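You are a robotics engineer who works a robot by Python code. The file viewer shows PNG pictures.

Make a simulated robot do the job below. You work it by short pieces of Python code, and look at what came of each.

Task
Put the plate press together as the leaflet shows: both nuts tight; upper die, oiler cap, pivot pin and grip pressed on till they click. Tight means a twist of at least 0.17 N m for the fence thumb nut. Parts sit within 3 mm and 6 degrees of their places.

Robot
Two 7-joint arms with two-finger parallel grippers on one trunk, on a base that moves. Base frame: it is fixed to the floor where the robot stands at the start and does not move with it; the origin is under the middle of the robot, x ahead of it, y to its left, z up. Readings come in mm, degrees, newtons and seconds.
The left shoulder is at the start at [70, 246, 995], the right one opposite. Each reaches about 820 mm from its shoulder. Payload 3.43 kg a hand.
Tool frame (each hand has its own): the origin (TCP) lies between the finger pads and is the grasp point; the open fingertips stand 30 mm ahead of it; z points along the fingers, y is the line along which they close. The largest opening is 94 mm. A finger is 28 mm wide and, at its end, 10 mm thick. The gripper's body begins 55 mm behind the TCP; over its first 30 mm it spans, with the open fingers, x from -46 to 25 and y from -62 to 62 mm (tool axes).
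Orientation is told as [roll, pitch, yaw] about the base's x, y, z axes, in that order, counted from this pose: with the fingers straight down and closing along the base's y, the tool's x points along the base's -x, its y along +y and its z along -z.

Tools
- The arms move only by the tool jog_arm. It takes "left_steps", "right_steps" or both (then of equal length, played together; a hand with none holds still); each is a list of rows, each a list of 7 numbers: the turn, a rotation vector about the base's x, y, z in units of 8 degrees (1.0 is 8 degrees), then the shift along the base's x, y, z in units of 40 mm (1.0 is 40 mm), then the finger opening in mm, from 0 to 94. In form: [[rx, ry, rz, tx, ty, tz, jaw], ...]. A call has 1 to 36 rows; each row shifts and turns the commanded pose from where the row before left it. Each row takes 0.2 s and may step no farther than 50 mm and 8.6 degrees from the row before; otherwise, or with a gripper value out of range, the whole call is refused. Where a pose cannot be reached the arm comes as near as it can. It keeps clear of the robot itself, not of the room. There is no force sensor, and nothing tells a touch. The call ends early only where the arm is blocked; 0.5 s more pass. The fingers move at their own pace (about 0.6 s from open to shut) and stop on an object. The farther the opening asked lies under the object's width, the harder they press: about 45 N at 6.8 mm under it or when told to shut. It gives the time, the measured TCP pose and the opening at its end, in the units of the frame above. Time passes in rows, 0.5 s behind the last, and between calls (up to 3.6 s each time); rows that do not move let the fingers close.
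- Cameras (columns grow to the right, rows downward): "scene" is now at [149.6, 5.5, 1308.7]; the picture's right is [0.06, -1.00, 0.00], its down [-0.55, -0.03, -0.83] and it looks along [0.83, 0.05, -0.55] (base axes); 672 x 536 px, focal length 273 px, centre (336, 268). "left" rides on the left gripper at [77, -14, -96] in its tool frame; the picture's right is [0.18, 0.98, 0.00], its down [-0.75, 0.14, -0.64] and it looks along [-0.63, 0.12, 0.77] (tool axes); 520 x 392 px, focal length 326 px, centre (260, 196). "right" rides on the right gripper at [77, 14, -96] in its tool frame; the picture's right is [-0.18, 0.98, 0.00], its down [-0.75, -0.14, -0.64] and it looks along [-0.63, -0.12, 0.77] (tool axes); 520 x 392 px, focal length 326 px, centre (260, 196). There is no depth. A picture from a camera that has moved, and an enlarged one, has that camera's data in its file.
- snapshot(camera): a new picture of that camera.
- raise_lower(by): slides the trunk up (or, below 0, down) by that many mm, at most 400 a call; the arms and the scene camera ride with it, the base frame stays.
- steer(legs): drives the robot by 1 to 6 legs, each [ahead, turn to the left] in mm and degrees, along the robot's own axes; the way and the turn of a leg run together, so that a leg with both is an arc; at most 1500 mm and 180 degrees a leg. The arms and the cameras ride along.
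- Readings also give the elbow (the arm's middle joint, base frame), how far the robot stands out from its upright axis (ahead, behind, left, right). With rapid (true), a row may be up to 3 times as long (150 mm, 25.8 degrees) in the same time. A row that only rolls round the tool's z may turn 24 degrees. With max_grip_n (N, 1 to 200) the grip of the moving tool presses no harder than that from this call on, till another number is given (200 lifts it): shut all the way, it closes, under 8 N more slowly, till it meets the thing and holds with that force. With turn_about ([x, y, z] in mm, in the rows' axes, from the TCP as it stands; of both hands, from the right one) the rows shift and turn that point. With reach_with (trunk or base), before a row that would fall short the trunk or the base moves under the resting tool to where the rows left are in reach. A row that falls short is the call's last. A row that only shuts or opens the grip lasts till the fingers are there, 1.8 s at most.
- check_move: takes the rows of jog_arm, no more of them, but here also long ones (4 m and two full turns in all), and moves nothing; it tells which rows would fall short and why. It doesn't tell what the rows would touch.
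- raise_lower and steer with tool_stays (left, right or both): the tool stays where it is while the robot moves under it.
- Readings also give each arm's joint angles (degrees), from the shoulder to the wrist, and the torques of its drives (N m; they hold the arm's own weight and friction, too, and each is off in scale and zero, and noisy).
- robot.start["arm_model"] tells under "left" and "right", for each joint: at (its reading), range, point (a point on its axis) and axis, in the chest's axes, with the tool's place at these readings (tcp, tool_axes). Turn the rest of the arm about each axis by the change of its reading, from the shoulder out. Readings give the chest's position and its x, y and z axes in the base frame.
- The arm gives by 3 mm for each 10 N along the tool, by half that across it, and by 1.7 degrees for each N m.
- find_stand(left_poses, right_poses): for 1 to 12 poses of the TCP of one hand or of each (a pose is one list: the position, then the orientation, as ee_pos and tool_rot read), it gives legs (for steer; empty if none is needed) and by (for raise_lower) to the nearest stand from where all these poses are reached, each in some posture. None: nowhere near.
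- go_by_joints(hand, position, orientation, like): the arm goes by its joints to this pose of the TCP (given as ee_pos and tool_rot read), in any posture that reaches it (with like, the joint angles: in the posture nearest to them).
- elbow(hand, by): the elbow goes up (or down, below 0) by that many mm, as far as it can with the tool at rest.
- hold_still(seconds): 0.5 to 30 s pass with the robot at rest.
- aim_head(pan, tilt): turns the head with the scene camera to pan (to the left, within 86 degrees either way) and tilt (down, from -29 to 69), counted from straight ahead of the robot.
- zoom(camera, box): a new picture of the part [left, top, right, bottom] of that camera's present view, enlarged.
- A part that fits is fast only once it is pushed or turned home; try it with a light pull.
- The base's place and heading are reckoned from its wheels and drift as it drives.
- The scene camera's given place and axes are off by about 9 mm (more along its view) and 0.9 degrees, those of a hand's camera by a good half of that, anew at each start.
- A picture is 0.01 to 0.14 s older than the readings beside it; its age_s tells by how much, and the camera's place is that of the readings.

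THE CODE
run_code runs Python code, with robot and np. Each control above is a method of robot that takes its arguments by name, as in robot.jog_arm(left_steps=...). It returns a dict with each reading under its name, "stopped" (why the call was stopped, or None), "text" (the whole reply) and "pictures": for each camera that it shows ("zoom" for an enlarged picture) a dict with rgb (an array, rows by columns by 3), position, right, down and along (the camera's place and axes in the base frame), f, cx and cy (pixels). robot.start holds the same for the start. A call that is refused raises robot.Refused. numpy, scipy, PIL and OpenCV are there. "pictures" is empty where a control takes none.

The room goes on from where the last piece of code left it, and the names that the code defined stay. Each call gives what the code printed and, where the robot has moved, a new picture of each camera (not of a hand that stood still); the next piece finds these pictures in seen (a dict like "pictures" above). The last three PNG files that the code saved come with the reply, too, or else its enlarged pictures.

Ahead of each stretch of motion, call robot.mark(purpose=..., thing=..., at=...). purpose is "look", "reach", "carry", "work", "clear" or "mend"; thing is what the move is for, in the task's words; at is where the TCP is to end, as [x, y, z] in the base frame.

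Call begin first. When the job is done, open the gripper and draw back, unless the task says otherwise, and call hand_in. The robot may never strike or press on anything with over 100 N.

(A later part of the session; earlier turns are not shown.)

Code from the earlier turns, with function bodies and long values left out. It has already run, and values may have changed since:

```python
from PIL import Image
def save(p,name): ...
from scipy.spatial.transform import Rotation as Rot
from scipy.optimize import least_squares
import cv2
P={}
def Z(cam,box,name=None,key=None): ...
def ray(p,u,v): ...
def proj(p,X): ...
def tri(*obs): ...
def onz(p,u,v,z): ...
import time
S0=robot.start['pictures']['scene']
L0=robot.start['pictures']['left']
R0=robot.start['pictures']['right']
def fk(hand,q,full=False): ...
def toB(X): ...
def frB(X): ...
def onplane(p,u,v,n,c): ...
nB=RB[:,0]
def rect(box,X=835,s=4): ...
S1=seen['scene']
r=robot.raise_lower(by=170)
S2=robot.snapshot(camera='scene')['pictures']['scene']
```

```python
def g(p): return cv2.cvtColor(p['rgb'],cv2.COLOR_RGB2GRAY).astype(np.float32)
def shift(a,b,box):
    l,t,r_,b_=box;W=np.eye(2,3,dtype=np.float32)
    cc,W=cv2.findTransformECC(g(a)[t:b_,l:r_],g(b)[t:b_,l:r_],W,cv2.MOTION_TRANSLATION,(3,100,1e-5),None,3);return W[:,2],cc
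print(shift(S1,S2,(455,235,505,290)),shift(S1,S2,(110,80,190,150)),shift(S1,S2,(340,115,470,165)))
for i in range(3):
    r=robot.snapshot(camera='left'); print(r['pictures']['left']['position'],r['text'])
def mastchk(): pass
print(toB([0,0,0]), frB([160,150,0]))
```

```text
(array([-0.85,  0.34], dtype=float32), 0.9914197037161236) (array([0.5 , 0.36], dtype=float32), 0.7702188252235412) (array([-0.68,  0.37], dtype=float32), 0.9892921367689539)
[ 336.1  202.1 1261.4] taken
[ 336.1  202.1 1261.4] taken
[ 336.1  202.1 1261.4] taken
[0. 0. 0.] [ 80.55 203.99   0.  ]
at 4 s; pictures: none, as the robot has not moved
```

```python
R0T=np.diag([-1.,1,-1])
def rpy2R(r): return Rot.from_euler('xyz',r,degrees=True).as_matrix()@R0T
def R2rpy(R): return Rot.from_matrix(R@R0T).as_euler('xyz',degrees=True)
def mount(hand):
    s=1 if hand=='left' else -1;a=np.radians(10.49);d=np.radians(50.05)
    al=np.array([-np.cos(d)*np.cos(a),s*np.cos(d)*np.sin(a),np.sin(d)]);ri=np.array([s*np.sin(a),np.cos(a),0]);dn=np.cross(al,ri)
    return np.array([76.8,-s*14.2,-96.0]),np.stack([ri,dn,al],1)
def camR(p):
    M=np.stack([p['right'],p['down'],p['along']],1);U,_,V=np.linalg.svd(M);return U@V
def toolof(p,hand):
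    t,Rm=mount(hand);R=camR(p)@Rm.T;return np.array(p['position'])-R@t,R
def tool(hand): return toolof(robot.snapshot(camera=hand)['pictures'][hand],hand)
LOG=[]
def brief(r,hands=('left','right')):
    print('t',r['time'],'stopped',r['stopped'],'chest',r['chest position'])
    for h in hands:
        print(h,r[h+'_ee_pos'],r[h+'_tool_rot'],'grip',r[h+'_grip_width'],'q',r[h+'_joint angles'],'tq',r[h+'_joint torques'],'elbow',r[h+'_elbow'])
robot.mark(purpose='clear',thing='left hand, clear of the thread stand mast',at=[343,215,1165])
r=robot.jog_arm(left_steps=[[0,0,0,-.375,0,0,94],[0,0,0,-.5,0,0,94],[0,0,0,-.5,0,0,94],[0,0,0,-.375,0,0,94]]);brief(r,['left']);print(r['pictures'].keys());print(tool('left')[0])
robot.mark(purpose='reach',thing='working stand in front of the plate press',at=[500,205,1150])
r=robot.steer(legs=[[0,68.2],[219,0]]);print(r['text'])
r=robot.aim_head(pan=-43,tilt=52)
```

```text
t 5.5 stopped None chest [-0.4, 0.0, 1162.3]
left [341.5, 212.1, 1164.3] [-0.1, -0.3, 0.0] grip 94.1 q [169.7, 54.4, 42.1, 127.2, -11.4, -107.4, 87.6] tq [6.92, -5.72, 5.9, -5.95, -0.02, 0.03, -0.04] elbow [124.6, 468.7, 1344.5]
dict_keys([])
[ 342.01  214.89 1164.95]
time: 10.8
left_ee_pos: [46.2, 598.5, 1164.3]
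left_tool_rot: [0.0, -0.1, 64.7]
left_grip_width: 94.1
left_joint angles: [169.8, 54.3, 42.0, 127.1, -11.2, -107.5, 87.5]
left_joint torques: [7.91, -5.21, 5.65, -5.55, -0.12, 0.09, -0.03]
left_elbow: [-278.0, 514.8, 1343.8]
right_ee_pos: [421.0, 466.1, 1151.2]
right_tool_rot: [0.0, -0.1, 64.7]
right_grip_width: 93.9
right_joint angles: [169.7, 36.0, 34.2, 120.1, -9.9, -90.3, 71.8]
right_joint torques: [8.28, -2.13, 4.8, -6.25, 0.03, 0.05, 0.01]
right_elbow: [517.4, 150.5, 1400.6]
trunk travel left (down, up): [-744.0, 96.0]
robot x, y, heading: [95.6, 195.8, 64.7]
stands out: [437.0, 272.0, 547.0, 479.0]
chest position: [93.0, 198.0, 1164.0]
chest axes: [[0.4279, 0.9038, 0.0009], [-0.9038, 0.4279, -0.0001], [-0.0004, -0.0007, 1.0]]
head pan, tilt: [55.0, 37.9]
at 13 s; pictures: scene, right, left
```

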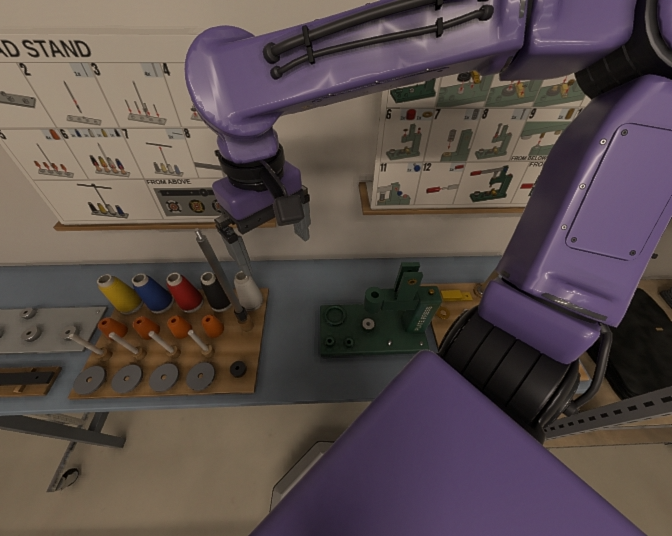

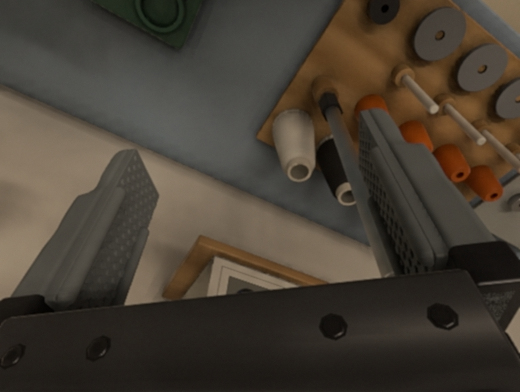

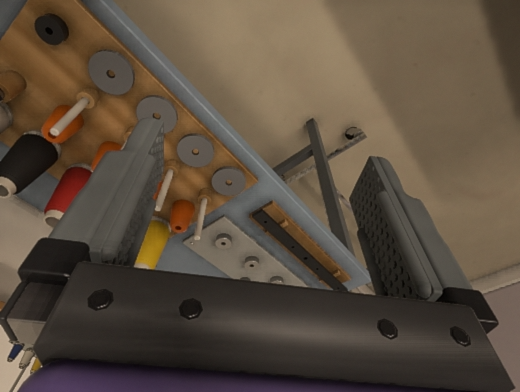

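```python
P['S3']=seen['scene']
Z('scene',[368,155,478,215],'a.png');Z('scene',[310,255,450,365],'b.png',key='s3f')
r=robot.steer(legs=[[0,-39.4]]);print(r['text'])
r=robot.aim_head(pan=-12,tilt=56)
```

```text
time: 15.2
left_ee_pos: [299.4, 544.4, 1164.4]
left_tool_rot: [0.0, 0.0, 27.2]
left_grip_width: 94.1
left_joint angles: [169.9, 54.2, 41.9, 127.0, -11.1, -107.5, 87.5]
left_joint torques: [8.07, -4.97, 5.53, -5.63, -0.09, 0.05, -0.06]
left_elbow: [-9.7, 671.7, 1343.0]
right_ee_pos: [517.6, 212.9, 1149.8]
right_tool_rot: [0.0, -0.1, 27.3]
right_grip_width: 93.9
right_joint angles: [169.7, 36.0, 34.2, 120.1, -10.0, -90.3, 71.8]
right_joint torques: [7.73, -2.33, 4.9, -6.73, 0.1, -0.04, -0.04]
right_elbow: [399.7, -94.0, 1400.2]
trunk travel left (down, up): [-744.0, 96.0]
robot x, y, heading: [92.0, 198.1, 27.0]
stands out: [438.0, 272.0, 547.0, 478.0]
chest position: [93.8, 198.2, 1163.9]
chest axes: [[0.8893, 0.4574, -0.0001], [-0.4574, 0.8893, -0.0007], [-0.0002, 0.0006, 1.0]]
head pan, tilt: [-43.0, 52.1]
at 17 s; pictures: scene, right, left, a.png, b.png
```

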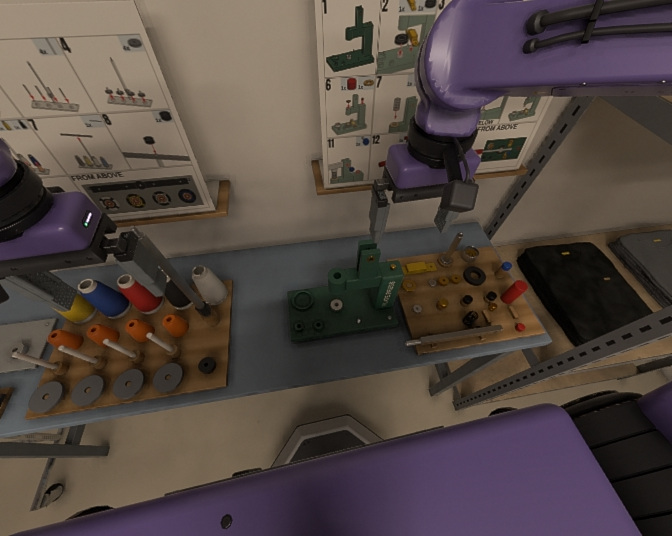

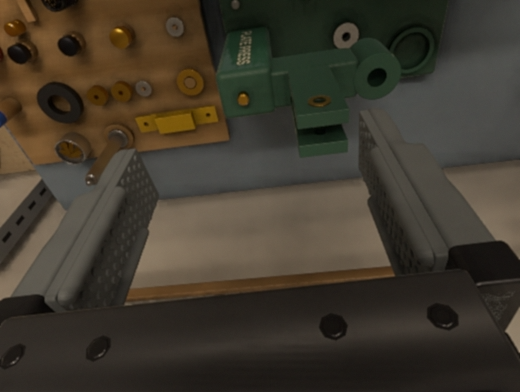

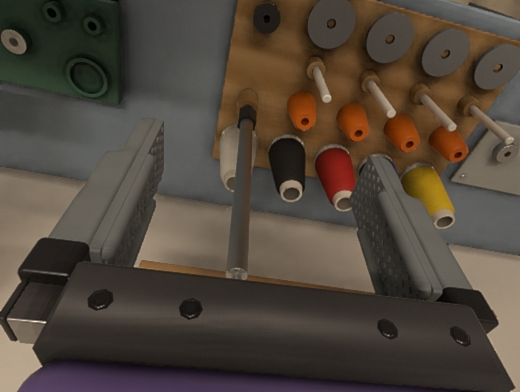

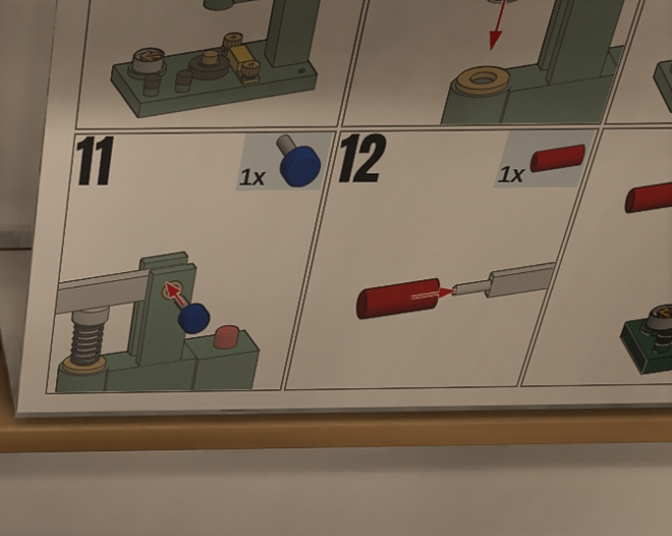

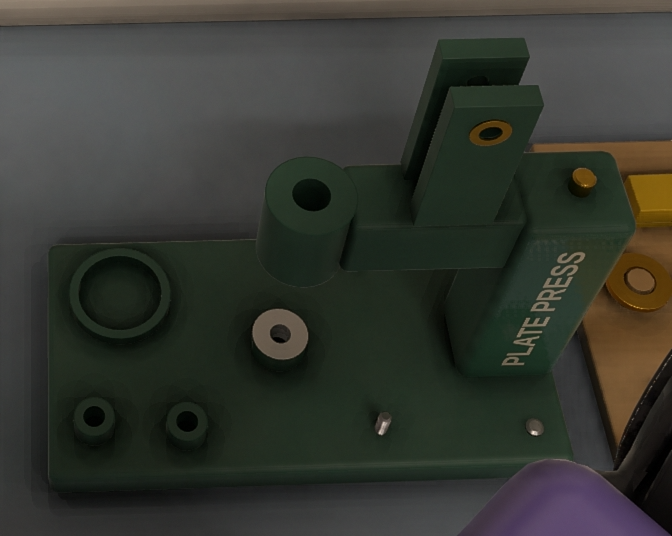

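```python
for c in seen: P[c[0].upper()+'4']=seen[c]
Z('scene',[282,235,412,345],'a.png',key='s4f');Z('scene',[392,225,552,360],'b.png',key='s4t');Z('scene',[396,228,508,318],key='s4t1');Z('scene',[430,255,542,345],key='s4t2');Z('scene',[400,285,512,375],key='s4t3')
Z('right',[215,0,445,170],'c.png',key='r4f');Z('right',[0,0,240,190],key='r4t');Z('right',[110,5,230,145],key='r4t1');Z('right',[0,0,140,120],key='r4t2');Z('right',[20,70,150,190],key='r4t3')
Z('left',[0,0,140,110],key='l4f')
```

```text
at 17 s; pictures: a.png, b.png, c.png
```

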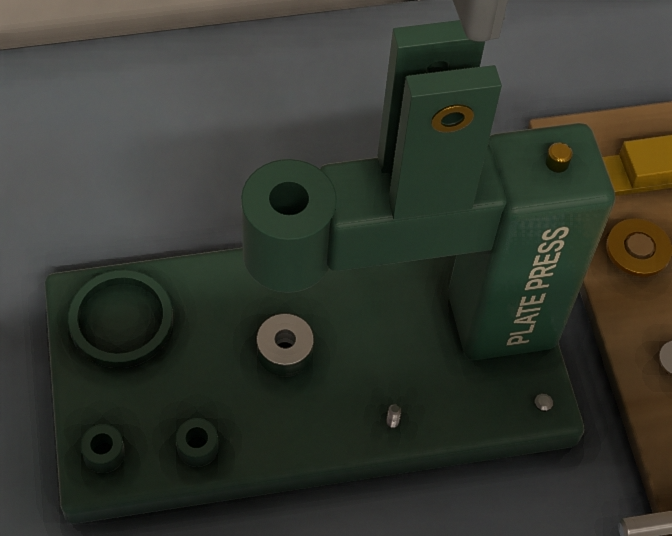

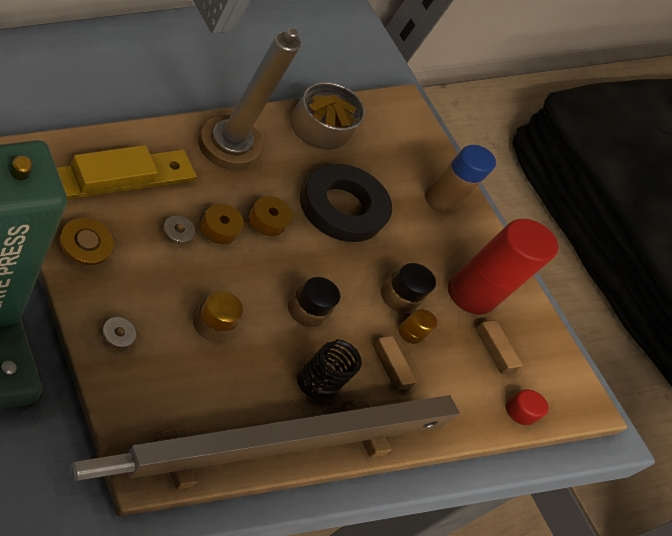

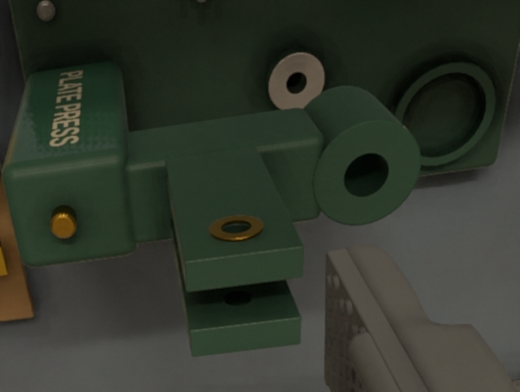

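```python
save(P['r4t'],'a.png');save(P['l4f'],'b.png');save(P['s2t'],'c.png')
```

```text
at 17 s; pictures: a.png, b.png, c.png
```

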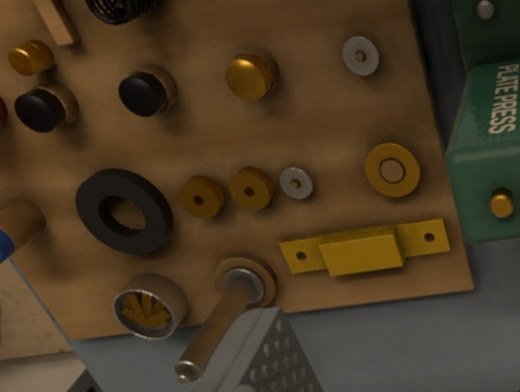

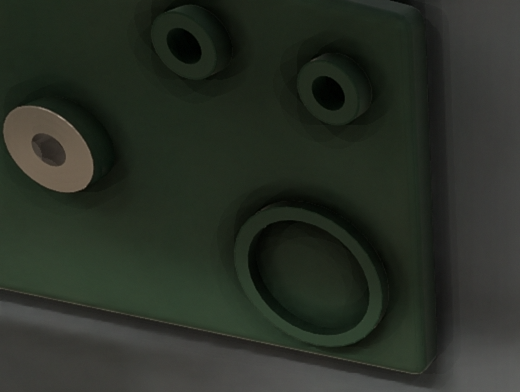

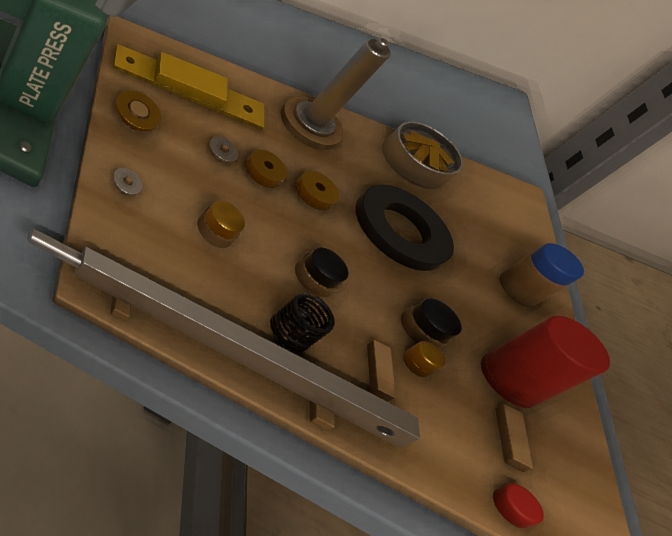

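```python
META={}  # key -> (cam,state,stand)
for k in P:
    cam={'s':'scene','l':'left','r':'right'}[k[0].lower()];st=int(k[1]);META[k]=(cam,st,'A' if st<=2 else 'B' if st==3 else 'C')
MAN={
's0f':dict(sock1=(107,417),sock2=(209,394),boss=(322,293),screw=(565,310),oiler=(495,50),ring=(170,306),studF=(413,333),studB=(409,211)),
's1f':dict(sock1=(79,200),sock2=(149,233),boss=(259,214),screw=(464,383),ring=(146,145),bwash=(638,333),w1=(629,432),studF=(319,303),studB=(359,194)),
's2f':dict(sock1=(100,272),sock2=(169,312),boss=(280,290),screw=(472,477),ring=(169,205),guide=(320,141),bush=(461,118),oiler=(562,226),fenceL=(633,345),bwash=(644,420),studF=(333,392),studB=(378,266)),
'l0b':dict(sock1=(456,95),sock2=(367,107),screw=(63,157),ring=(410,191),studF=(191,146),studB=(214,258)),
'l2f':dict(sock1=(400,67),sock2=(336,77),boss=(275,149),screw=(110,123),ring=(377,156),guide=(309,240),bush=(221,309),oiler=(128,286),bwash=(57,227),w1=(27,160),fenceL=(87,265),studF=(206,108),studB=(226,203)),
'l2t':dict(cap=(35,151),die=(138,215),bd1=(225,235),bd2=(147,252),w1=(392,185),bwash=(424,263),w2=(347,280),fenceR=(356,331),fenceL=(460,307),pin=(114,354),grip=(57,291),screw=(487,143),oiler=(508,329)),
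's3f':dict(sock1=(94,416),sock2=(186,421),boss=(280,333),screw=(535,427),ring=(121,293),guide=(311,194),bush=(491,132),oiler=(584,177),bwash=(640,280),studF=(385,417)),
's4f':dict(sock1=(102,443),sock2=(196,437),boss=(285,338),screw=(544,401),ring=(120,316),guide=(289,197),bush=(453,118),oiler=(560,152),bwash=(639,245),studF=(395,410)),
's4t':dict(w1=(119,332),w2=(179,229),bwash=(87,240),nut1=(224,219),nut2=(273,212),fenceR=(174,165),ldie=(224,306),bd1=(321,292),bd2=(416,277),die=(423,320),cap=(531,404),pin=(478,157),grip=(534,239),dring=(347,195),cup=(334,105),ramtip=(292,35),oiler=(22,163)),
'r4f':dict(boss=(296,81),ring=(443,114),guide=(366,175),bush=(237,228),oiler=(63,224),screw=(45,10)),
'r4t':dict(w1=(361,56),w2=(296,183),bwash=(392,169),nut1=(250,191),nut2=(199,200),fenceR=(301,256),fenceL=(429,237),ldie=(247,78),bd1=(139,95),bd2=(37,110),die=(25,58),dring=(121,213),cup=(143,314),ramtip=(184,376),oiler=(502,205),screw=(486,9)),
'l4f':dict(sock1=(327,93),sock2=(184,45),boss=(48,149),ring=(309,277)),
's0a':dict(bwash=(146,410),w2=(301,372),nut1=(369,344),nut2=(446,322),fenceL=(96,345),fenceR=(305,290),ldie=(351,457),bd1=(507,412),dring=(564,286),cup=(535,171),ramtip=(389,35)),
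's0b':dict(bd1=(147,352),bd2=(294,311),die=(310,367),cap=(482,458),pin=(359,131),grip=(416,203),dring=(204,225),cup=(175,111),nut2=(86,262)),
's0l':dict(w1=(167,205),ldie=(332,126)),
's2t':dict(w1=(127,182),w2=(223,149),bwash=(138,109),nut1=(268,163),nut2=(320,186),fenceL=(130,61),fenceR=(246,110),ldie=(226,216),bd1=(327,265),bd2=(439,317),die=(428,356),cap=(521,504),pin=(562,261),grip=(577,346),dring=(407,221),cup=(429,147),ramtip=(383,43)),
'l0a':dict(bwash=(336,280),w1=(293,206),fenceL=(376,322),fenceR=(263,343)),
'r0':dict(cap=(194,190))}
OBS={(k,n):(np.array(uv,float),1.5) for k in MAN for n,uv in MAN[k].items()}
CAL={'mount':{c:np.zeros(6) for c in('scene','left','right')},'stand':{'A':np.zeros(3),'B':np.zeros(3)},'state':{}}
FT={}
for n in set(n for _,n in OBS):
    o=[(P[k],*OBS[k,m][0]) for k,m in OBS if m==n];FT[n]=tri(*o)[0]
def cpose(p,meta,cal=None):
    cal=cal or CAL;cam,st,sd=meta
    if '_R' not in p: p['_R']=camR(p)
    R=p['_R'];t=np.array(p['position'],float);m=cal['mount'][cam]+cal['state'].get((cam,st),0)
    t=t+R@m[:3];R=R@Rot.from_rotvec(np.radians(m[3:])).as_matrix()
    if sd in cal['stand']:
        s=cal['stand'][sd];Rs=Rot.from_rotvec([0,0,np.radians(s[2])]).as_matrix();c=np.array([500,300,0.]);t=Rs@(t-c)+c+[s[0],s[1],0];R=Rs@R
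    return t,R
def cor(k,cal=None):
    p=P[k];t,R=cpose(p,META[k],cal);q=dict(p);q.update(position=t,right=R[:,0],down=R[:,1],along=R[:,2]);return q
SAMEZ=[('sock1','sock2'),('w1','w2'),('nut1','nut2'),('fenceL','fenceR'),('bd1','bd2'),('studF','studB')];SAMEXY=[('guide','boss')]
EXTRA=[]
def bundle(sp=0.4,sr=0.05,verbose=True):
    from scipy.sparse import lil_matrix
    names=sorted(set(n for _,n in OBS));states=sorted(set(META[k][:2] for k,_ in OBS));cams=['scene','left','right'];stands=sorted(CAL['stand'])
    keys=sorted(set(k for k,_ in OBS));byk={k:[n for kk,n in OBS if kk==k] for k in keys}
    UV={k:np.array([OBS[k,n][0] for n in byk[k]]) for k in keys};SG={k:np.array([OBS[k,n][1] for n in byk[k]])[:,None] for k in keys}
    def unpack(x):
        i=0;cal={'mount':{},'stand':{},'state':{}}
        for c in cams: cal['mount'][c]=x[i:i+6];i+=6
        for s in stands: cal['stand'][s]=x[i:i+3];i+=3
        for s in states: cal['state'][s]=x[i:i+6];i+=6
        return cal,{n:x[i+3*j:i+3*j+3] for j,n in enumerate(names)}
    x0=np.concatenate([CAL['mount'][c] for c in cams]+[CAL['stand'][s] for s in stands]+[CAL['state'].get(s,np.zeros(6)) for s in states]+[FT[n] for n in names])
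    def res(x,det=False):
        cal,F=unpack(x);out=[];D={}
        for k in keys:
            e=proj(cor(k,cal),np.array([F[n] for n in byk[k]]))-UV[k];D[k]=e;e=e/SG[k];e=e/np.sqrt(np.sqrt(1+(e**2).sum(1,keepdims=True)/4));out.append(e.ravel())
        if det: return D
        out.append(cal['mount']['scene']/[6,6,9,.6,.6,.6])
        for c in cams[1:]: out.append(cal['mount'][c]/[3.5,3.5,5,.35,.35,.35])
        for s in stands: out.append(cal['stand'][s]/[20,20,2])
        for s in states: out.append(cal['state'][s]/[sp,sp,sp,sr,sr,sr])
        out.append([(F[a][2]-F[b][2])/.15 for a,b in SAMEZ if a in F and b in F])
        for a,b in SAMEXY: out.append((F[a][:2]-F[b][:2])/.1)
        for f in EXTRA: out.append(np.ravel(f(cal,F)))
        return np.concatenate(out)
    s=least_squares(res,x0,method='lm');cal,F=unpack(s.x);CAL.update(cal);FT.update(F)
    sd=np.sqrt(np.diag(np.linalg.inv(s.jac.T@s.jac)));c2,F2=unpack(sd)
    if verbose:
        print('chi2',2*s.cost,'n',len(s.fun)-len(x0))
        for c in cams: print(c,cal['mount'][c],'+-',c2['mount'][c])
        print(cal['stand'])
        D=res(s.x,True);print({k:round(float(np.sqrt((D[k]**2).mean())),2) for k in keys})
        print('bad',[(k,n,D[k][i].round(1)) for k in keys for i,n in enumerate(byk[k]) if np.linalg.norm(D[k][i])>3.5*SG[k][i]])
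    return F2
t0=time.time();F2=bundle();print(time.time()-t0)
for n in sorted(FT): print(n,toB(FT[n]),F2[n])
```

```text
chi2 100.574434535547 n 263
scene [-2.39 -0.41  7.19  0.32  0.37 -0.56] +- [1.29 2.07 1.6  0.12 0.15 0.12]
left [ -1.99  -1.71 -12.41   0.31   0.04  -0.28] +- [1.65 1.89 2.14 0.17 0.18 0.16]
right [ 1.75  0.63 -0.34 -0.1   0.14 -0.09] +- [1.63 1.98 2.01 0.16 0.17 0.15]
{'A': array([ 4.76, -9.59, -0.48]), 'B': array([-0.77,  6.42,  0.94])}
{'l0a': 1.19, 'l0b': 1.11, 'l2f': 1.52, 'l2t': 1.35, 'l4f': 0.29, 'r0': 1.16, 'r4f': 0.66, 'r4t': 0.75, 's0a': 0.67, 's0b': 0.76, 's0f': 0.8, 's0l': 0.87, 's1f': 0.54, 's2f': 0.57, 's2t': 0.82, 's3f': 0.52, 's4f': 0.36, 's4t': 0.74}
bad [('l2f', 'studB', array([1.7, 7. ]))]
2.483257293701172
bd1 [ 559.13 -254.28  838.46] [2.31 2.02 3.01]
bd2 [ 558.13 -317.89  838.45] [2.47 2.2  3.01]
boss [595.79  70.56 839.94] [1.73 1.62 3.02]
bush [ 578.14   12.81 1037.12] [1.9  1.58 2.91]
bwash [ 626.08 -126.71  825.6 ] [2.26 1.87 3.12]
cap [ 473.36 -354.    826.03] [2.37 2.26 3.08]
cup [ 696.28 -327.65  838.3 ] [3.39 2.41 3.42]
die [ 532.62 -312.01  832.34] [2.45 2.19 3.19]
dring [ 628.92 -311.44  827.65] [3.06 2.27 3.39]
fenceL [ 677.11 -116.63  819.18] [2.47 1.98 3.14]
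fenceR [ 677.65 -208.72  819.18] [2.69 2.12 3.14]
grip [ 551.16 -364.8   884.94] [2.98 2.39 3.29]
guide [595.8   70.56 969.35] [1.73 1.62 2.82]
ldie [ 559.55 -190.23  839.06] [2.22 1.87 3.08]
nut1 [ 625.42 -220.41  828.44] [2.52 2.05 3.13]
nut2 [ 625.79 -255.15  828.44] [2.63 2.11 3.13]
oiler [595.49 -45.3  976.38] [1.93 1.66 2.85]
pin [ 623.87 -382.65  862.94] [3.47 2.53 3.47]
ramtip [ 690.15 -254.59  933.67] [3.09 2.21 3.08]
ring [625.99 150.19 831.52] [1.83 1.72 3.04]
screw [547.46 -51.28 825.86] [1.83 1.63 3.11]
sock1 [556.5  165.72 837.96] [1.59 1.55 3.01]
sock2 [552.03 121.02 837.95] [1.6  1.53 3.01]
studB [639.47  24.58 840.83] [2.31 1.91 3.18]
studF [548.96  25.11 840.83] [1.78 1.59 3.18]
w1 [ 560.28 -126.43  823.51] [2.02 1.76 3.02]
w2 [ 625.65 -190.92  823.51] [2.39 1.99 3.03]
at 17 s; pictures: none, as the robot has not moved
```

```python
from PIL import ImageDraw
def corp(p,cam):
    t,R=cpose(p,(cam,-1,'C'));q=dict(p);q.update(position=t,right=R[:,0],down=R[:,1],along=R[:,2]);return q
def draw(q,lines,pts=(),sc=1,col=(0,255,0)):
    im=Image.fromarray(q['rgb']);
    if sc!=1: im=im.resize((int(im.width*sc),int(im.height*sc)),Image.BICUBIC)
    d=ImageDraw.Draw(im)
    for L in lines:
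        uv=proj(q,np.array(L))*sc;d.line([tuple(x) for x in uv],fill=col,width=1)
    for X in pts:
        u,v=proj(q,X)*sc;d.line([u-4,v,u+4,v],fill=(255,0,255));d.line([u,v-4,u,v+4],fill=(255,0,255))
    return im
def fingers(T,R,w):
    L=[]
    for s in(-1,1):
        y=s*w/2;L.append([[14,y,-20],[14,y,30],[-14,y,30],[-14,y,-20]]);L.append([[14,y,30],[14,y+s*10,30],[14,y+s*10,10]])
    return [np.array(l)@R.T+T for l in L]
def sheet(ims,name,cols=2):
    w=max(i.width for i in ims);h=max(i.height for i in ims);rows=(len(ims)+cols-1)//cols;S=Image.new('RGB',(w*cols,h*rows))
    for j,i in enumerate(ims): S.paste(i,(w*(j%cols),h*(j//cols)))
    S.save(name)
ims=[]
for h,boxes in(('left',[[60,100,220,220],[320,135,480,255]]),('right',[[50,130,210,250],[310,95,470,215]])):
    for j,b in enumerate(boxes):
        p=Z(h,b,key=h[0]+'4g%d'%j);META[h[0]+'4g%d'%j]=(h,4,'C');T,R=toolof(p,h);ims.append(draw(p,fingers(T,R,94)))
sheet(ims,'a.png')
```

```text
at 17 s; pictures: a.png
```

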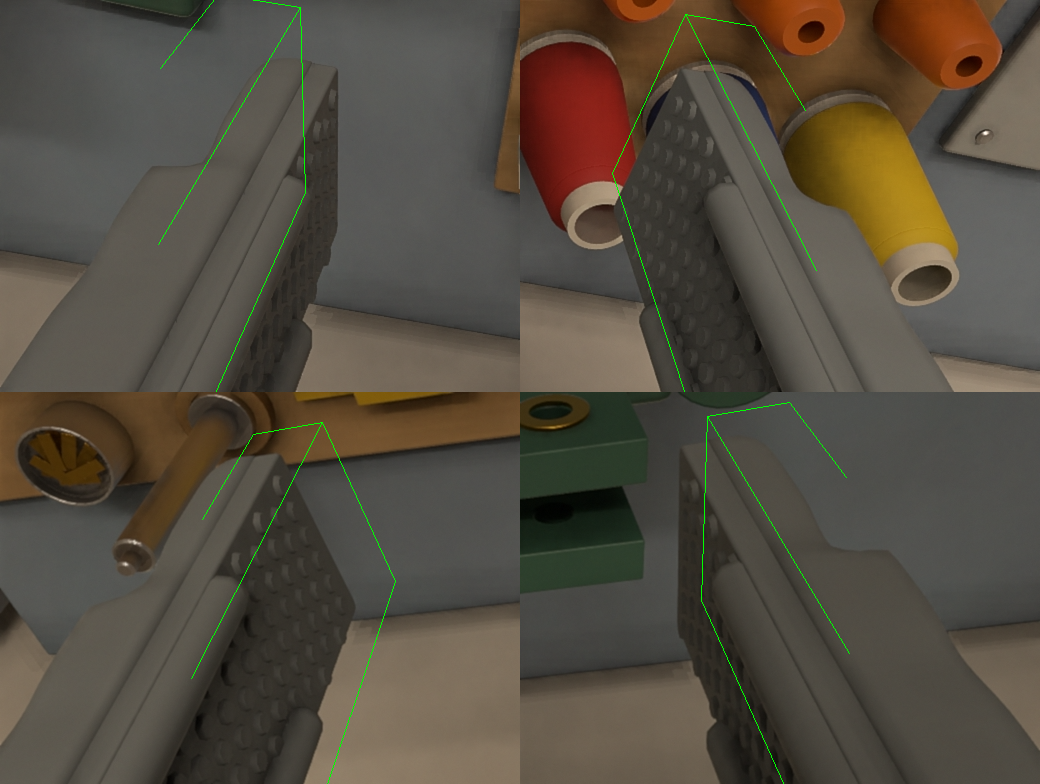

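```python
def grid(im,step=50):
    d=ImageDraw.Draw(im)
    for x in range(0,im.width,step): d.line([x,0,x,6],fill=(255,255,0));d.text((x+2,6),str(x),fill=(255,255,0))
    for y in range(step,im.height,step): d.line([0,y,6,y],fill=(255,255,0));d.text((8,y-5),str(y),fill=(255,255,0))
    return im
def bright(p,gam=0.6): 
    q=dict(p);q['rgb']=(255*(p['rgb']/255.)**gam).astype(np.uint8);return q
ims=[]
for h,boxes in(('left',[[110,112,200,180],[325,147,415,215]]),('right',[[95,142,185,210],[325,106,415,180]])):
    for j,b in enumerate(boxes):
        k=h[0]+'4g%d'%j;p=Z(h,b,key=k);ims.append(Image.fromarray(bright(p)['rgb']))
sheet(ims,'a.png')
ims=[]
for h in('left','right'):
    for j,b in enumerate([[0,225,220,390],[300,225,520,390]]):
        k=h[0]+'4h%d'%j;p=Z(h,b,key=k);META[k]=(h,4,'C');ims.append(Image.fromarray(bright(p)['rgb']))
sheet(ims,'b.png')
Z('scene',[365,135,495,240],key='s4g');META['s4g']=('scene',4,'C');save(bright(P['s4g']),'c.png')
```

```text
at 17 s; pictures: a.png, b.png, c.png
```

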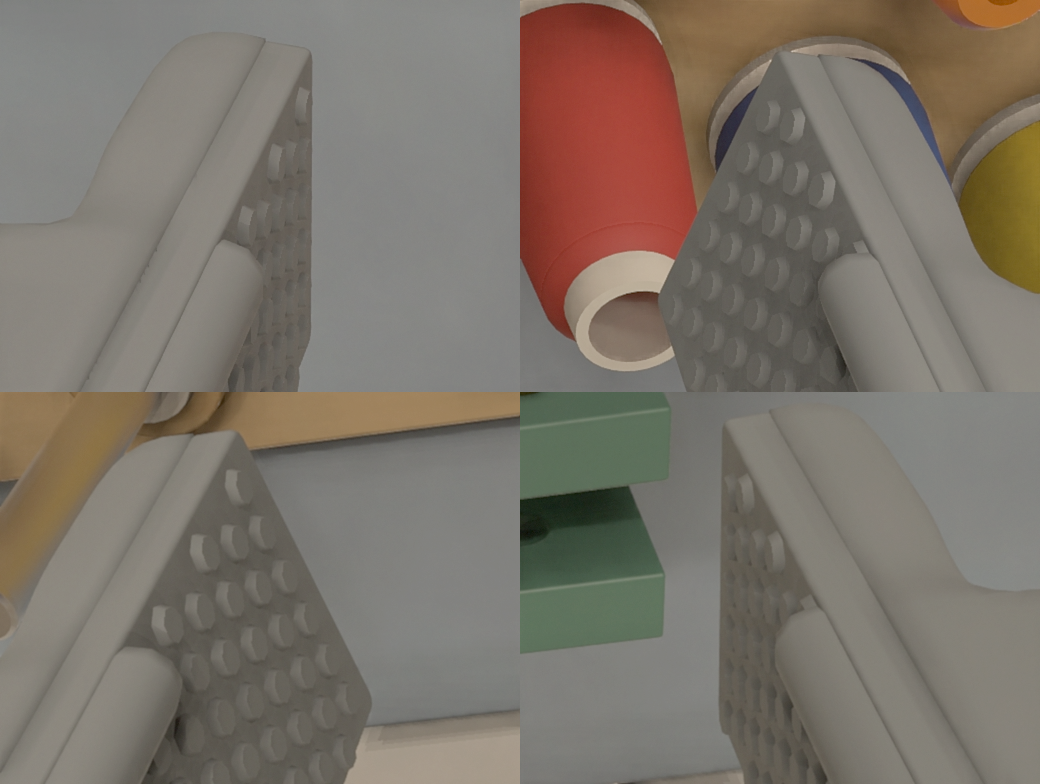

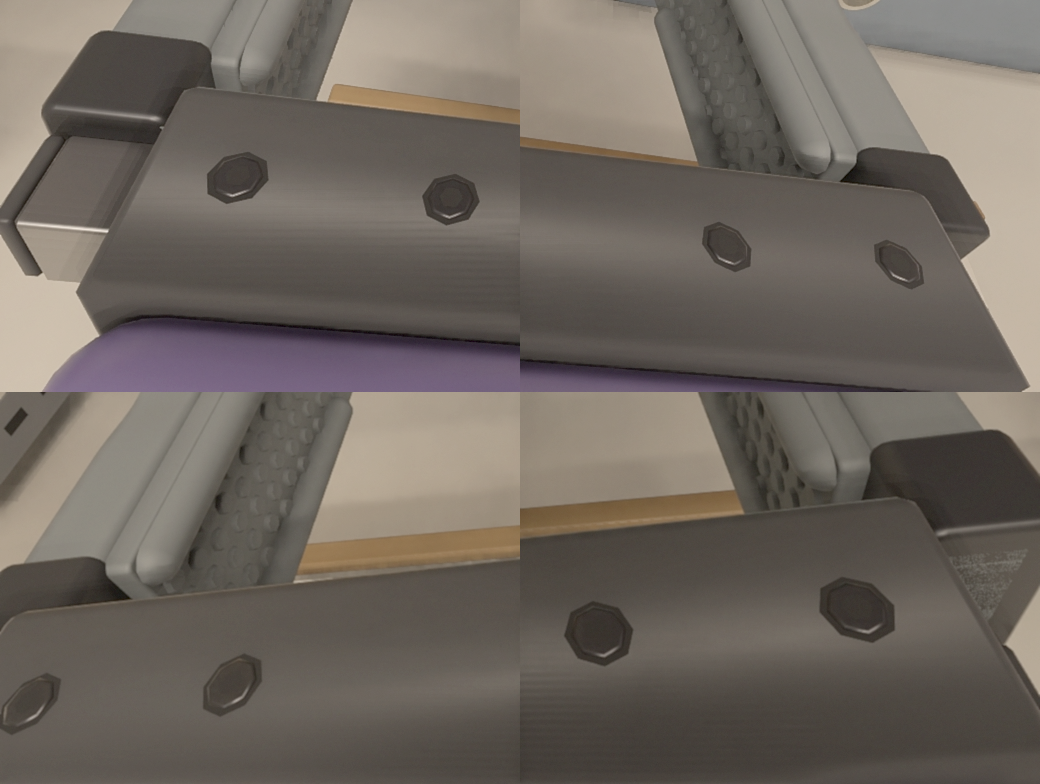

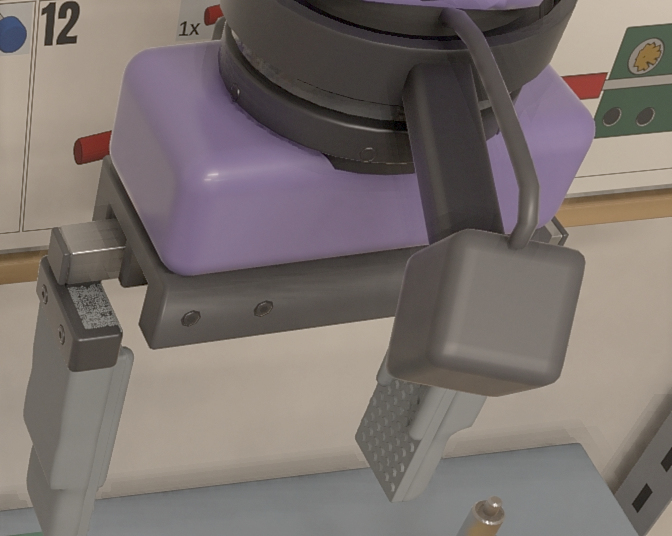

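```python
from scipy.ndimage import map_coordinates,gaussian_filter
from scipy.optimize import minimize
def basis(n):
    n=np.array(n,float);n/=np.linalg.norm(n);a=np.cross(n,[0,1,0.1]);a/=np.linalg.norm(a);return a,np.cross(n,a)
def circ(C,r,n=(0,0,1),N=72):
    a,b=basis(n);t=np.linspace(0,2*np.pi,N+1);return np.array(C)+r*(np.cos(t)[:,None]*a+np.sin(t)[:,None]*b)
def grads(p,sig=1.0):
    if '_g' not in p:
        im=(p['rgb']/255.)**0.6*255
        p['_g']=[(gaussian_filter(im[...,c],sig,order=(0,1)).astype(np.float32),gaussian_filter(im[...,c],sig,order=(1,0)).astype(np.float32)) for c in range(3)]
    return p['_g']
def edgescore(q,G,pts):
    uv=proj(q,pts);tg=np.gradient(uv,axis=0);nm=np.stack([tg[:,1],-tg[:,0]],1);nm/=np.linalg.norm(nm,axis=1,keepdims=True)+1e-9
    s=0
    for gx,gy in G: s=s+(map_coordinates(gx,uv.T[::-1],order=1)*nm[:,0]+map_coordinates(gy,uv.T[::-1],order=1)*nm[:,1])**2
    return (s**0.3).mean()
def fitc(q,C,radii,n=(0,0,1),win=1.0,dr=0.08,G=None):
    G=G or grads(q);a,b=basis(n);radii=np.atleast_1d(radii)
    f=lambda x:-sum(edgescore(q,G,circ(C+x[0]*a+x[1]*b,r+x[2+i],n)) for i,r in enumerate(radii))
    best=min(([u,v]+list(w*radii) for u in np.linspace(-win,win,5) for v in np.linspace(-win,win,5) for w in (np.linspace(-dr,dr,5) if dr else [0])),key=f)
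    best=np.array(best);s=minimize(f,best,method='Nelder-Mead',options=dict(xatol=.01,fatol=1e-4,initial_simplex=np.vstack([best,best+.2*np.eye(len(best))])))
    return C+s.x[0]*a+s.x[1]*b,radii+s.x[2:],-s.fun/len(radii)
CR=dict(boss=[12.5,4.5],sock1=[4.6,9.5],sock2=[4.6,9.5],guide=[7.6,18],ring=[24,19.7],bush=[7.8],bwash=[16],w1=[9],w2=[9],nut1=[3,12],nut2=[3,12],fenceL=[3.3],fenceR=[3.3],dring=[26.5,13.5])
def crop(q,C,rad,S=130):
    uv=proj(q,C);h=rad*q['f']/np.linalg.norm(C-q['position']);s=S/(2*h)
    M=np.array([[s,0,-s*(uv[0]-h-.0)+(s-1)/2*0],[0,s,-s*(uv[1]-h)]]);c=dict(q);c['rgb']=cv2.warpAffine(bright(q)['rgb'],M,(S,S),flags=cv2.INTER_CUBIC);c['f']=q['f']*s;c['cx']=s*(q['cx']-uv[0]+h);c['cy']=s*(q['cy']-uv[1]+h);c.pop('_g',None);return c
FIT={};ims=[]
for n in CR:
    rr=[]
    for (k,m) in list(OBS):
        if m!=n: continue
        q=cor(k);nn=-nB if n=='bush' else np.array([0,0,1.]);C=onplane(q,*OBS[k,m][0],nn,FT[n]@nn)
        C2,r2,sc=fitc(q,C,np.array(CR[n],float),nn,win=.6,G=grads(P[k]));FIT[k,n]=(proj(q,C2),r2,sc);rr.append(r2)
        im=draw(crop(q,C2,max(CR[n])*1.3,100),[circ(C2,r,nn) for r in r2]);ImageDraw.Draw(im).text((0,0),k+' '+n);ims.append(im)
    print(n,np.median(rr,0),np.std(rr,0))
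sheet(ims,'a.png',cols=12)
```

```text
boss [14.19  5.16] [0.04 0.15]
sock1 [5.16 9.87] [0.06 0.1 ]
sock2 [5.18 9.85] [0.07 0.06]
guide [ 8.18 19.98] [0.06 0.03]
ring [26.41 21.59] [0.77 0.91]
bush [7.96] [0.1]
bwash [17.05] [0.27]
w1 [10.16] [0.08]
w2 [10.21] [0.1]
nut1 [ 3.08 12.34] [0.09 0.1 ]
nut2 [ 3.06 12.27] [0.1  0.05]
fenceL [3.28] [0.2]
fenceR [3.3] [0.1]
dring [27.78 14.31] [0.06 0.05]
at 17 s; pictures: a.png
```

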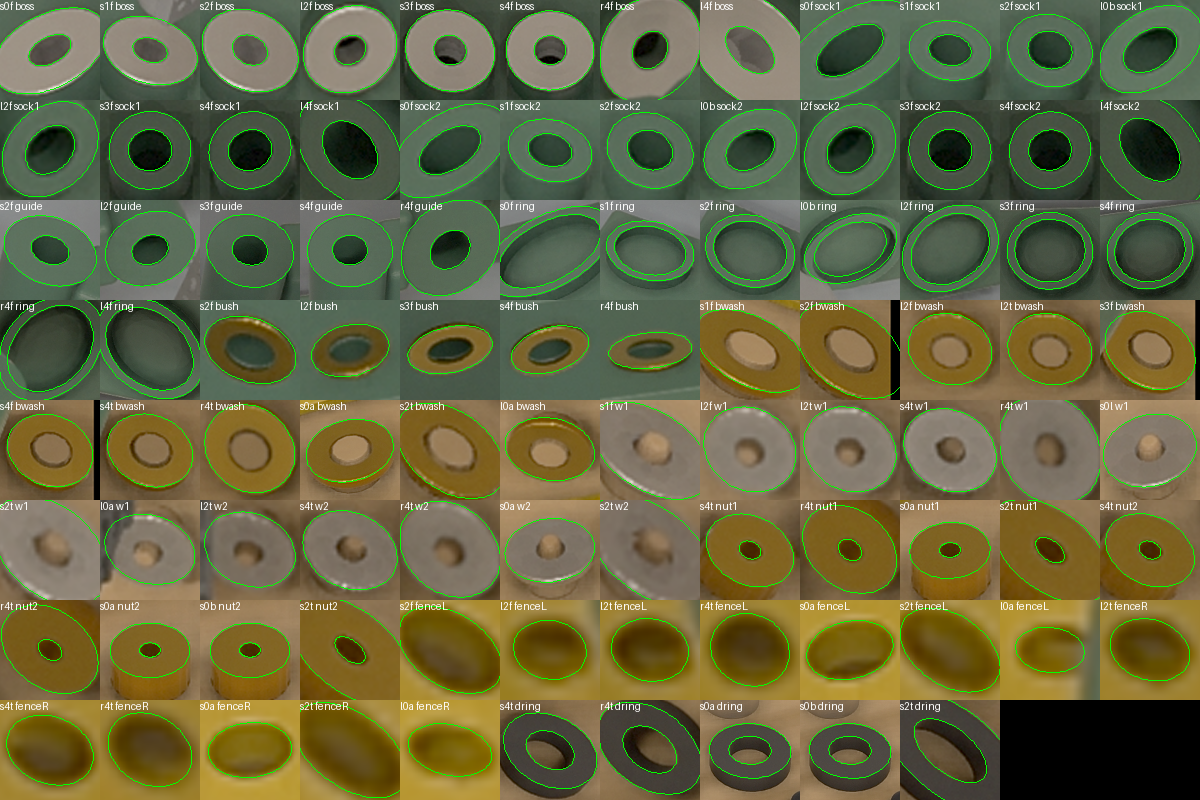

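```python
CR=dict(boss=[14.15,5.16],sock1=[5.17,9.86],sock2=[5.17,9.86],guide=[8.18,19.98],ring=[26.6,21.7],bush=[7.96],bwash=[17.05],w1=[10.18],w2=[10.18],nut1=[3.07,12.3],nut2=[3.07,12.3],fenceL=[3.3],fenceR=[3.3],dring=[27.8,14.3])
RAD={}
def refit(keys=None,win=.5,names=None):
    for (k,n) in list(OBS):
        if n not in CR or (keys and k not in keys) or (names and n not in names): continue
        q=cor(k);nn=-nB if n=='bush' else np.array([0,0,1.]);C=onplane(q,*OBS[k,n][0],nn,FT[n]@nn)
        C2,r2,sc=fitc(q,C,np.array(CR[n],float),nn,win=win,dr=0,G=grads(P[k]));OBS[k,n]=(proj(q,C2),0.4 if max(CR[n])>5 else .6);RAD[k,n]=r2
del OBS['l0a','fenceL'];del OBS['l2f','studB'];del OBS['l2f','fenceL']
refit()
HOBS=[('l4g0','left','tp',-1,312,51),('l4g0','left','tm',-1,311,332),('l4g1','left','tp',1,258,52),('l4g1','left','tm',1,137,299),
('r4g0','right','tp',-1,237,39),('r4g0','right','tm',-1,372,311),('r4g1','right','tp',1,203,29),('r4g1','right','tm',1,199,333),
('l4h0','left','b1',-1,237,178),('l4h0','left','b2',-1,451,199),('l4h1','left','b2',1,207,246),('l4h1','left','b1',1,379,264),
('r4h0','right','b1',-1,30,311),('r4h0','right','b2',-1,232,293),('r4h1','right','b2',1,78,241),('r4h1','right','b1',1,337,217),
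('s4g','right','b1',1,191,318),('s4g','right','b2',1,263,309),('s4g','right','tp',-1,392,501),('s4g','right','tm',-1,355,437),
('s0f','left','b1',-1,402,162),('s0f','left','b2',-1,350,160),('s0f','left','tp',1,251,306),('s0f','left','tm',1,291,247),
('s1f','left','b1',-1,523,173),('s1f','left','b2',-1,472,140),('s1f','left','tp',1,272,200)]
HF=dict(tp=np.array([13,47.5,30.]),tm=np.array([-13,47.5,30.]),b1=np.array([16,38,-61.]),b2=np.array([16,22,-61.]))
TOOLS={('left',0):toolof(L0,'left'),('left',1):toolof(L0,'left'),('right',4):toolof(P['R4'],'right'),('left',4):toolof(P['L4'],'left')}
def bundle(sp=0.3,sr=0.04,verbose=True):
    names=sorted(set(n for _,n in OBS));states=sorted(set(META[k][:2] for k,_ in OBS));cams=['scene','left','right'];stands=sorted(CAL['stand']);hn=sorted(HF)
    keys=sorted(set(k for k,_ in OBS));byk={k:[n for kk,n in OBS if kk==k] for k in keys}
    UV={k:np.array([OBS[k,n][0] for n in byk[k]]) for k in keys};SG={k:np.array([OBS[k,n][1] for n in byk[k]])[:,None] for k in keys}
    def unpack(x):
        i=0;cal={'mount':{},'stand':{},'state':{}}
        for c in cams: cal['mount'][c]=x[i:i+6];i+=6
        for s in stands: cal['stand'][s]=x[i:i+3];i+=3
        for s in states: cal['state'][s]=x[i:i+6];i+=6
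        H={}
        for n in hn: H[n]=x[i:i+3];i+=3
        return cal,{n:x[i+3*j:i+3*j+3] for j,n in enumerate(names)},H
    x0=np.concatenate([CAL['mount'][c] for c in cams]+[CAL['stand'][s] for s in stands]+[CAL['state'].get(s,np.zeros(6)) for s in states]+[HF[n] for n in hn]+[FT[n] for n in names])
    def res(x,det=False):
        cal,F,H=unpack(x);out=[];D={}
        for k in keys:
            e=proj(cor(k,cal),np.array([F[n] for n in byk[k]]))-UV[k];D[k]=e;e=e/SG[k];e=e/np.sqrt(np.sqrt(1+(e**2).sum(1,keepdims=True)/4));out.append(e.ravel())
        he=[]
        for k,h,n,s,u,v in HOBS:
            cam,st,_=META[k];T,R=TOOLS[h,st] if cam=='scene' else toolof(P[k],h)
            t,Rc=cpose(P[k],(cam,-1,'C'),cal);d=(T+R@(H[n]*[1,s,1])-t)@Rc;p=P[k]
            e=np.array([p['cx']+p['f']*d[0]/d[2]-u,p['cy']+p['f']*d[1]/d[2]-v]);he.append(e);out.append(e/(2.5 if cam=='scene' or n[0]=='t' else 1.2))
        if det: return D,he
        out.append([(H['tp'][0]+H['tm'][0])/.2,(H['tp'][0]-13.3)/1,(H['tp'][1]-47.4)/.7,(H['tp'][1]-H['tm'][1])/.05,(H['tp'][2]-30)/.5,(H['tp'][2]-H['tm'][2])/.05,(H['b1'][0]-H['b2'][0])/.03,(H['b1'][2]-H['b2'][2])/.03])
        out.append(cal['mount']['scene']/[6,6,9,.6,.6,.6])
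        for c in cams[1:]: out.append(cal['mount'][c]/[3.5,3.5,5,.35,.35,.35])
        for s in stands: out.append(cal['stand'][s]/[20,20,2])
        for s in states: out.append(cal['state'][s]/[sp,sp,sp,sr,sr,sr])
        out.append([(F[a][2]-F[b][2])/.15 for a,b in SAMEZ if a in F and b in F])
        for a,b in SAMEXY: out.append((F[a][:2]-F[b][:2])/.1)
        for f in EXTRA: out.append(np.ravel(f(cal,F)))
        return np.concatenate(out)
    s=least_squares(res,x0,method='lm');cal,F,H=unpack(s.x);CAL.update(cal);FT.update(F);HF.update(H)
    sd=np.sqrt(np.diag(np.linalg.inv(s.jac.T@s.jac)));c2,F2,H2=unpack(sd)
    if verbose:
        print('chi2',2*s.cost,'n',len(s.fun)-len(x0))
        for c in cams: print(c,cal['mount'][c],'+-',c2['mount'][c])
        print(cal['stand'],H)
        D,he=res(s.x,True);print({k:round(float(np.sqrt((D[k]**2).mean())),2) for k in keys});print('hand',np.array(he).round(1).tolist())
        print('bad',[(k,n,D[k][i].round(1)) for k in keys for i,n in enumerate(byk[k]) if np.linalg.norm(D[k][i])>3.5*SG[k][i]])
    return F2
F2=bundle()
for s in CAL['state']: print(s,CAL['state'][s])
for n in sorted(FT): print(n,toB(FT[n]),F2[n])
```

```text
chi2 247.45743615696765 n 307
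scene [-3.31  4.06 10.54  0.42  0.32 -0.63] +- [0.41 0.59 0.55 0.06 0.05 0.04]
left [-2.9  -4.87 -9.79  0.24  0.27 -0.25] +- [0.13 0.37 0.76 0.07 0.05 0.05]
right [ 4.03 -4.4   1.58 -0.12  0.18 -0.03] +- [0.13 0.36 0.73 0.07 0.06 0.05]
{'A': array([ 3.58, -8.9 , -0.47]), 'B': array([-1.24,  6.53,  0.98])} {'b1': array([ 24.69,  38.97, -64.07]), 'b2': array([ 24.69,  21.37, -64.08]), 'tm': array([-13.6 ,  47.68,  29.9 ]), 'tp': array([13.75, 47.68, 29.9 ])}
{'l0a': 0.58, 'l0b': 2.06, 'l2f': 0.34, 'l2t': 1.61, 'l4f': 0.12, 'r0': 1.19, 'r4f': 0.31, 'r4t': 0.86, 's0a': 0.58, 's0b': 1.3, 's0f': 0.75, 's0l': 0.65, 's1f': 0.42, 's2f': 0.34, 's2t': 0.72, 's3f': 0.34, 's4f': 0.28, 's4t': 0.62}
hand [[-2.4, 0.8], [-2.3, 10.1], [-1.0, -1.2], [-0.1, 2.3], [1.3, -0.7], [2.1, 0.1], [1.7, 1.4], [1.3, -10.7], [0.4, -1.0], [-0.1, -0.3], [0.0, 0.0], [0.6, -0.4], [-0.7, 0.4], [0.4, -0.4], [0.0, 0.5], [-0.8, 0.7], [-3.1, 2.5], [-2.6, 1.7], [-4.9, 3.0], [-4.5, 1.2], [-1.1, -1.5], [-1.6, -2.2], [4.0, -1.3], [1.9, 2.7], [5.0, -3.0], [4.4, -2.9], [0.1, -0.7]]
bad [('l0b', 'ring', array([3.9, 5.8])), ('l2t', 'grip', array([-4.9,  4.1]))]
('left', 0) [ 0.36  0.12  0.02 -0.03  0.05 -0.03]
('left', 2) [-0.15 -0.29 -0.14  0.02 -0.03 -0.01]
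('left', 4) [ 0.21 -0.65 -0.18  0.09  0.01  0.07]
('right', 0) [ 0.04  0.08 -0.02 -0.01  0.01  0.  ]
('right', 4) [-0.22  0.5   0.31 -0.05 -0.04 -0.  ]
('scene', 0) [-0.05  0.13 -0.29 -0.01 -0.   -0.01]
('scene', 1) [ 0.25 -0.11 -0.07  0.02  0.05  0.01]
('scene', 2) [0.29 0.02 0.13 0.01 0.03 0.01]
('scene', 3) [-0.   -0.03 -0.04 -0.   -0.01  0.01]
('scene', 4) [-0.24 -0.05  0.03  0.01 -0.04 -0.  ]
bd1 [ 557.65 -250.76  836.29] [1.08 0.61 1.46]
bd2 [ 556.64 -313.95  836.28] [1.15 0.75 1.46]
boss [594.29  72.78 836.63] [0.59 0.37 1.12]
bush [ 576.16   15.12 1033.42] [0.58 0.32 0.95]
bwash [ 624.42 -123.74  823.68] [0.79 0.4  1.19]
cap [ 472.67 -350.55  822.54] [1.19 0.77 1.62]
cup [ 693.93 -323.42  836.68] [2.04 0.76 1.98]
die [ 531.27 -308.14  830.02] [1.27 0.85 1.83]
dring [ 627.44 -308.1   824.34] [1.02 0.61 1.33]
fenceL [ 675.16 -113.55  817.18] [0.95 0.45 1.3 ]
fenceR [ 675.71 -205.27  817.18] [1.02 0.5  1.3 ]
grip [ 550.04 -360.91  882.53] [1.96 0.99 2.1 ]
guide [594.27  72.77 965.5 ] [0.58 0.36 0.99]
ldie [ 558.14 -187.19  836.72] [1.21 0.55 1.67]
nut1 [ 623.01 -216.78  827.23] [0.88 0.48 1.25]
nut2 [ 623.61 -251.29  827.24] [0.91 0.52 1.25]
oiler [593.47 -42.7  973.46] [0.93 0.4  1.37]
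pin [ 622.72 -378.79  860.37] [2.37 1.03 2.27]
ramtip [ 687.67 -250.79  931.29] [1.96 0.67 1.81]
ring [624.56 152.38 829.54] [0.61 0.42 1.12]
screw [545.96 -48.71 823.24] [0.82 0.43 1.54]
sock1 [554.85 167.65 834.87] [0.52 0.4  1.08]
sock2 [550.66 122.8  834.85] [0.53 0.38 1.09]
studB [639.02  26.86 837.07] [1.48 0.87 1.72]
studF [548.02  27.17 837.07] [0.96 0.53 1.71]
w1 [ 558.53 -123.41  822.05] [0.69 0.39 1.17]
w2 [ 623.81 -187.43  822.03] [0.83 0.45 1.17]
at 17 s; pictures: none, as the robot has not moved
```

```python
HOBS=[o for o in HOBS if (o[0],o[2]) not in(('l4g0','tm'),('r4g1','tm'))];del OBS['l0b','ring'];del OBS['l2t','grip']
F2=bundle(verbose=False)
TH=np.radians(25.0);RB=Rot.from_rotvec([0,0,TH]).as_matrix();nB=RB[:,0]
def T2(name,*o):
    X,e=tri(*[(cor(k),u,v) for k,u,v in o]);print(name,toB(X).round(1),e);return toB(X)
for n in('boss','guide','studF','studB','bush','oiler'): print(n,toB(FT[n]))
T2('cheek front top L',('s4f',406,75),('s3f',449,87),('s2f',437,68),('r4f',302,276))
T2('cheek front top R',('s4f',497,66),('s3f',541,85),('s2f',511,93),('r4f',185,288))
T2('cheek fronttop L f',('s4f',409,93),('s3f',451,110),('s2f',433,81),('r4f',302,248))
T2('cheek back top L',('s4f',394,28),('s3f',439,40),('s2f',448,37),('r4f',299,343))
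T2('cheek foot FL',('s4f',395,218),('s3f',414,224),('s2f',394,197),('r4f',258,150))
T2('beam bottom L',('s4f',331,268),('s3f',343,270),('s2f',332,226))
T2('beam bottom R',('s4f',493,250),('s3f',505,267),('s2f',470,284))
T2('col foot FL',('s4f',466,358),('s3f',458,375),('s2f',427,402),('l2f',160,150))
T2('plate BL',('s4f',47,274),('s3f',50,246),('s2f',134,157),('l4f',428,371))
T2('plate FL',('s4f',61,508),('s3f',49,476),('s2f',47,307),('l2f',423,18))
T2('ledge corner',('S4',316,194),('S3',361,212))
T2('ledge wall',('S4',312,161),('S3',359,182))
T2('mast top',('S4',134,229),('S3',199,234),('s2m',317,93))
for k,u,v in [('S4',300,238),('S4',400,230),('S3',300,258),('R4',260,190)]: print('bench back',toB(onz(cor(k),u,v,800)))
Z('scene',[290,130,420,250],'a.png',key='s4w');META['s4w']=('scene',4,'C');Z('right',[200,150,420,310],'b.png',key='r4w');META['r4w']=('right',4,'C');Z('left',[110,130,300,280],'c.png',key='l4w');META['l4w']=('left',4,'C')
```

```text
boss [593.94  75.85 836.7 ]
guide [593.92  75.83 965.56]
studF [547.87  30.01 837.14]
studB [638.83  30.14 837.14]
bush [ 575.99   18.09 1033.56]
oiler [593.59 -39.62 973.6 ]
cheek front top L [ 587.4   34.6 1047.5] [0.5, 0.2, 0.6, 0.4]
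cheek front top R [ 584.8    1.3 1050.5] [0.1, 0.5, 0.8, 0.6]
cheek fronttop L f [ 579.6   34.7 1045.6] [1.2, 1.1, 0.8, 0.5]
cheek back top L [ 610.    34.4 1047.9] [0.4, 0.2, 0.6, 0.3]
cheek foot FL [577.7  34.4 965.9] [0.7, 0.1, 0.9, 1.4]
beam bottom L [582.5  57.7 921.1] [0.5, 0.5, 0.2]
beam bottom R [576.  -12.3 929.8] [0.2, 0.3, 0.2]
col foot FL [576.6 -14.3 822.4] [0.7, 1.2, 1.6, 1.7]
plate BL [660.9 192.4 814.2] [1.3, 0.6, 0.9, 1.1]
plate FL [533.3 193.3 811.9] [1.1, 0.7, 0.9, 1.1]
ledge corner [ 751.3   96.1 1047.8] [1.9, 1.9]
ledge wall [ 852.1   92.2 1055.8] [0.5, 0.5]
mast top [ 596.4  362.9 1146.3] [2.0, 2.0, 0.1]
bench back [849.57 144.91 800.  ]
bench back [ 834.44 -164.33  800.  ]
bench back [838.63 254.67 800.  ]
bench back [835.48 -58.74 800.  ]
at 17 s; pictures: a.png, b.png, c.png
```

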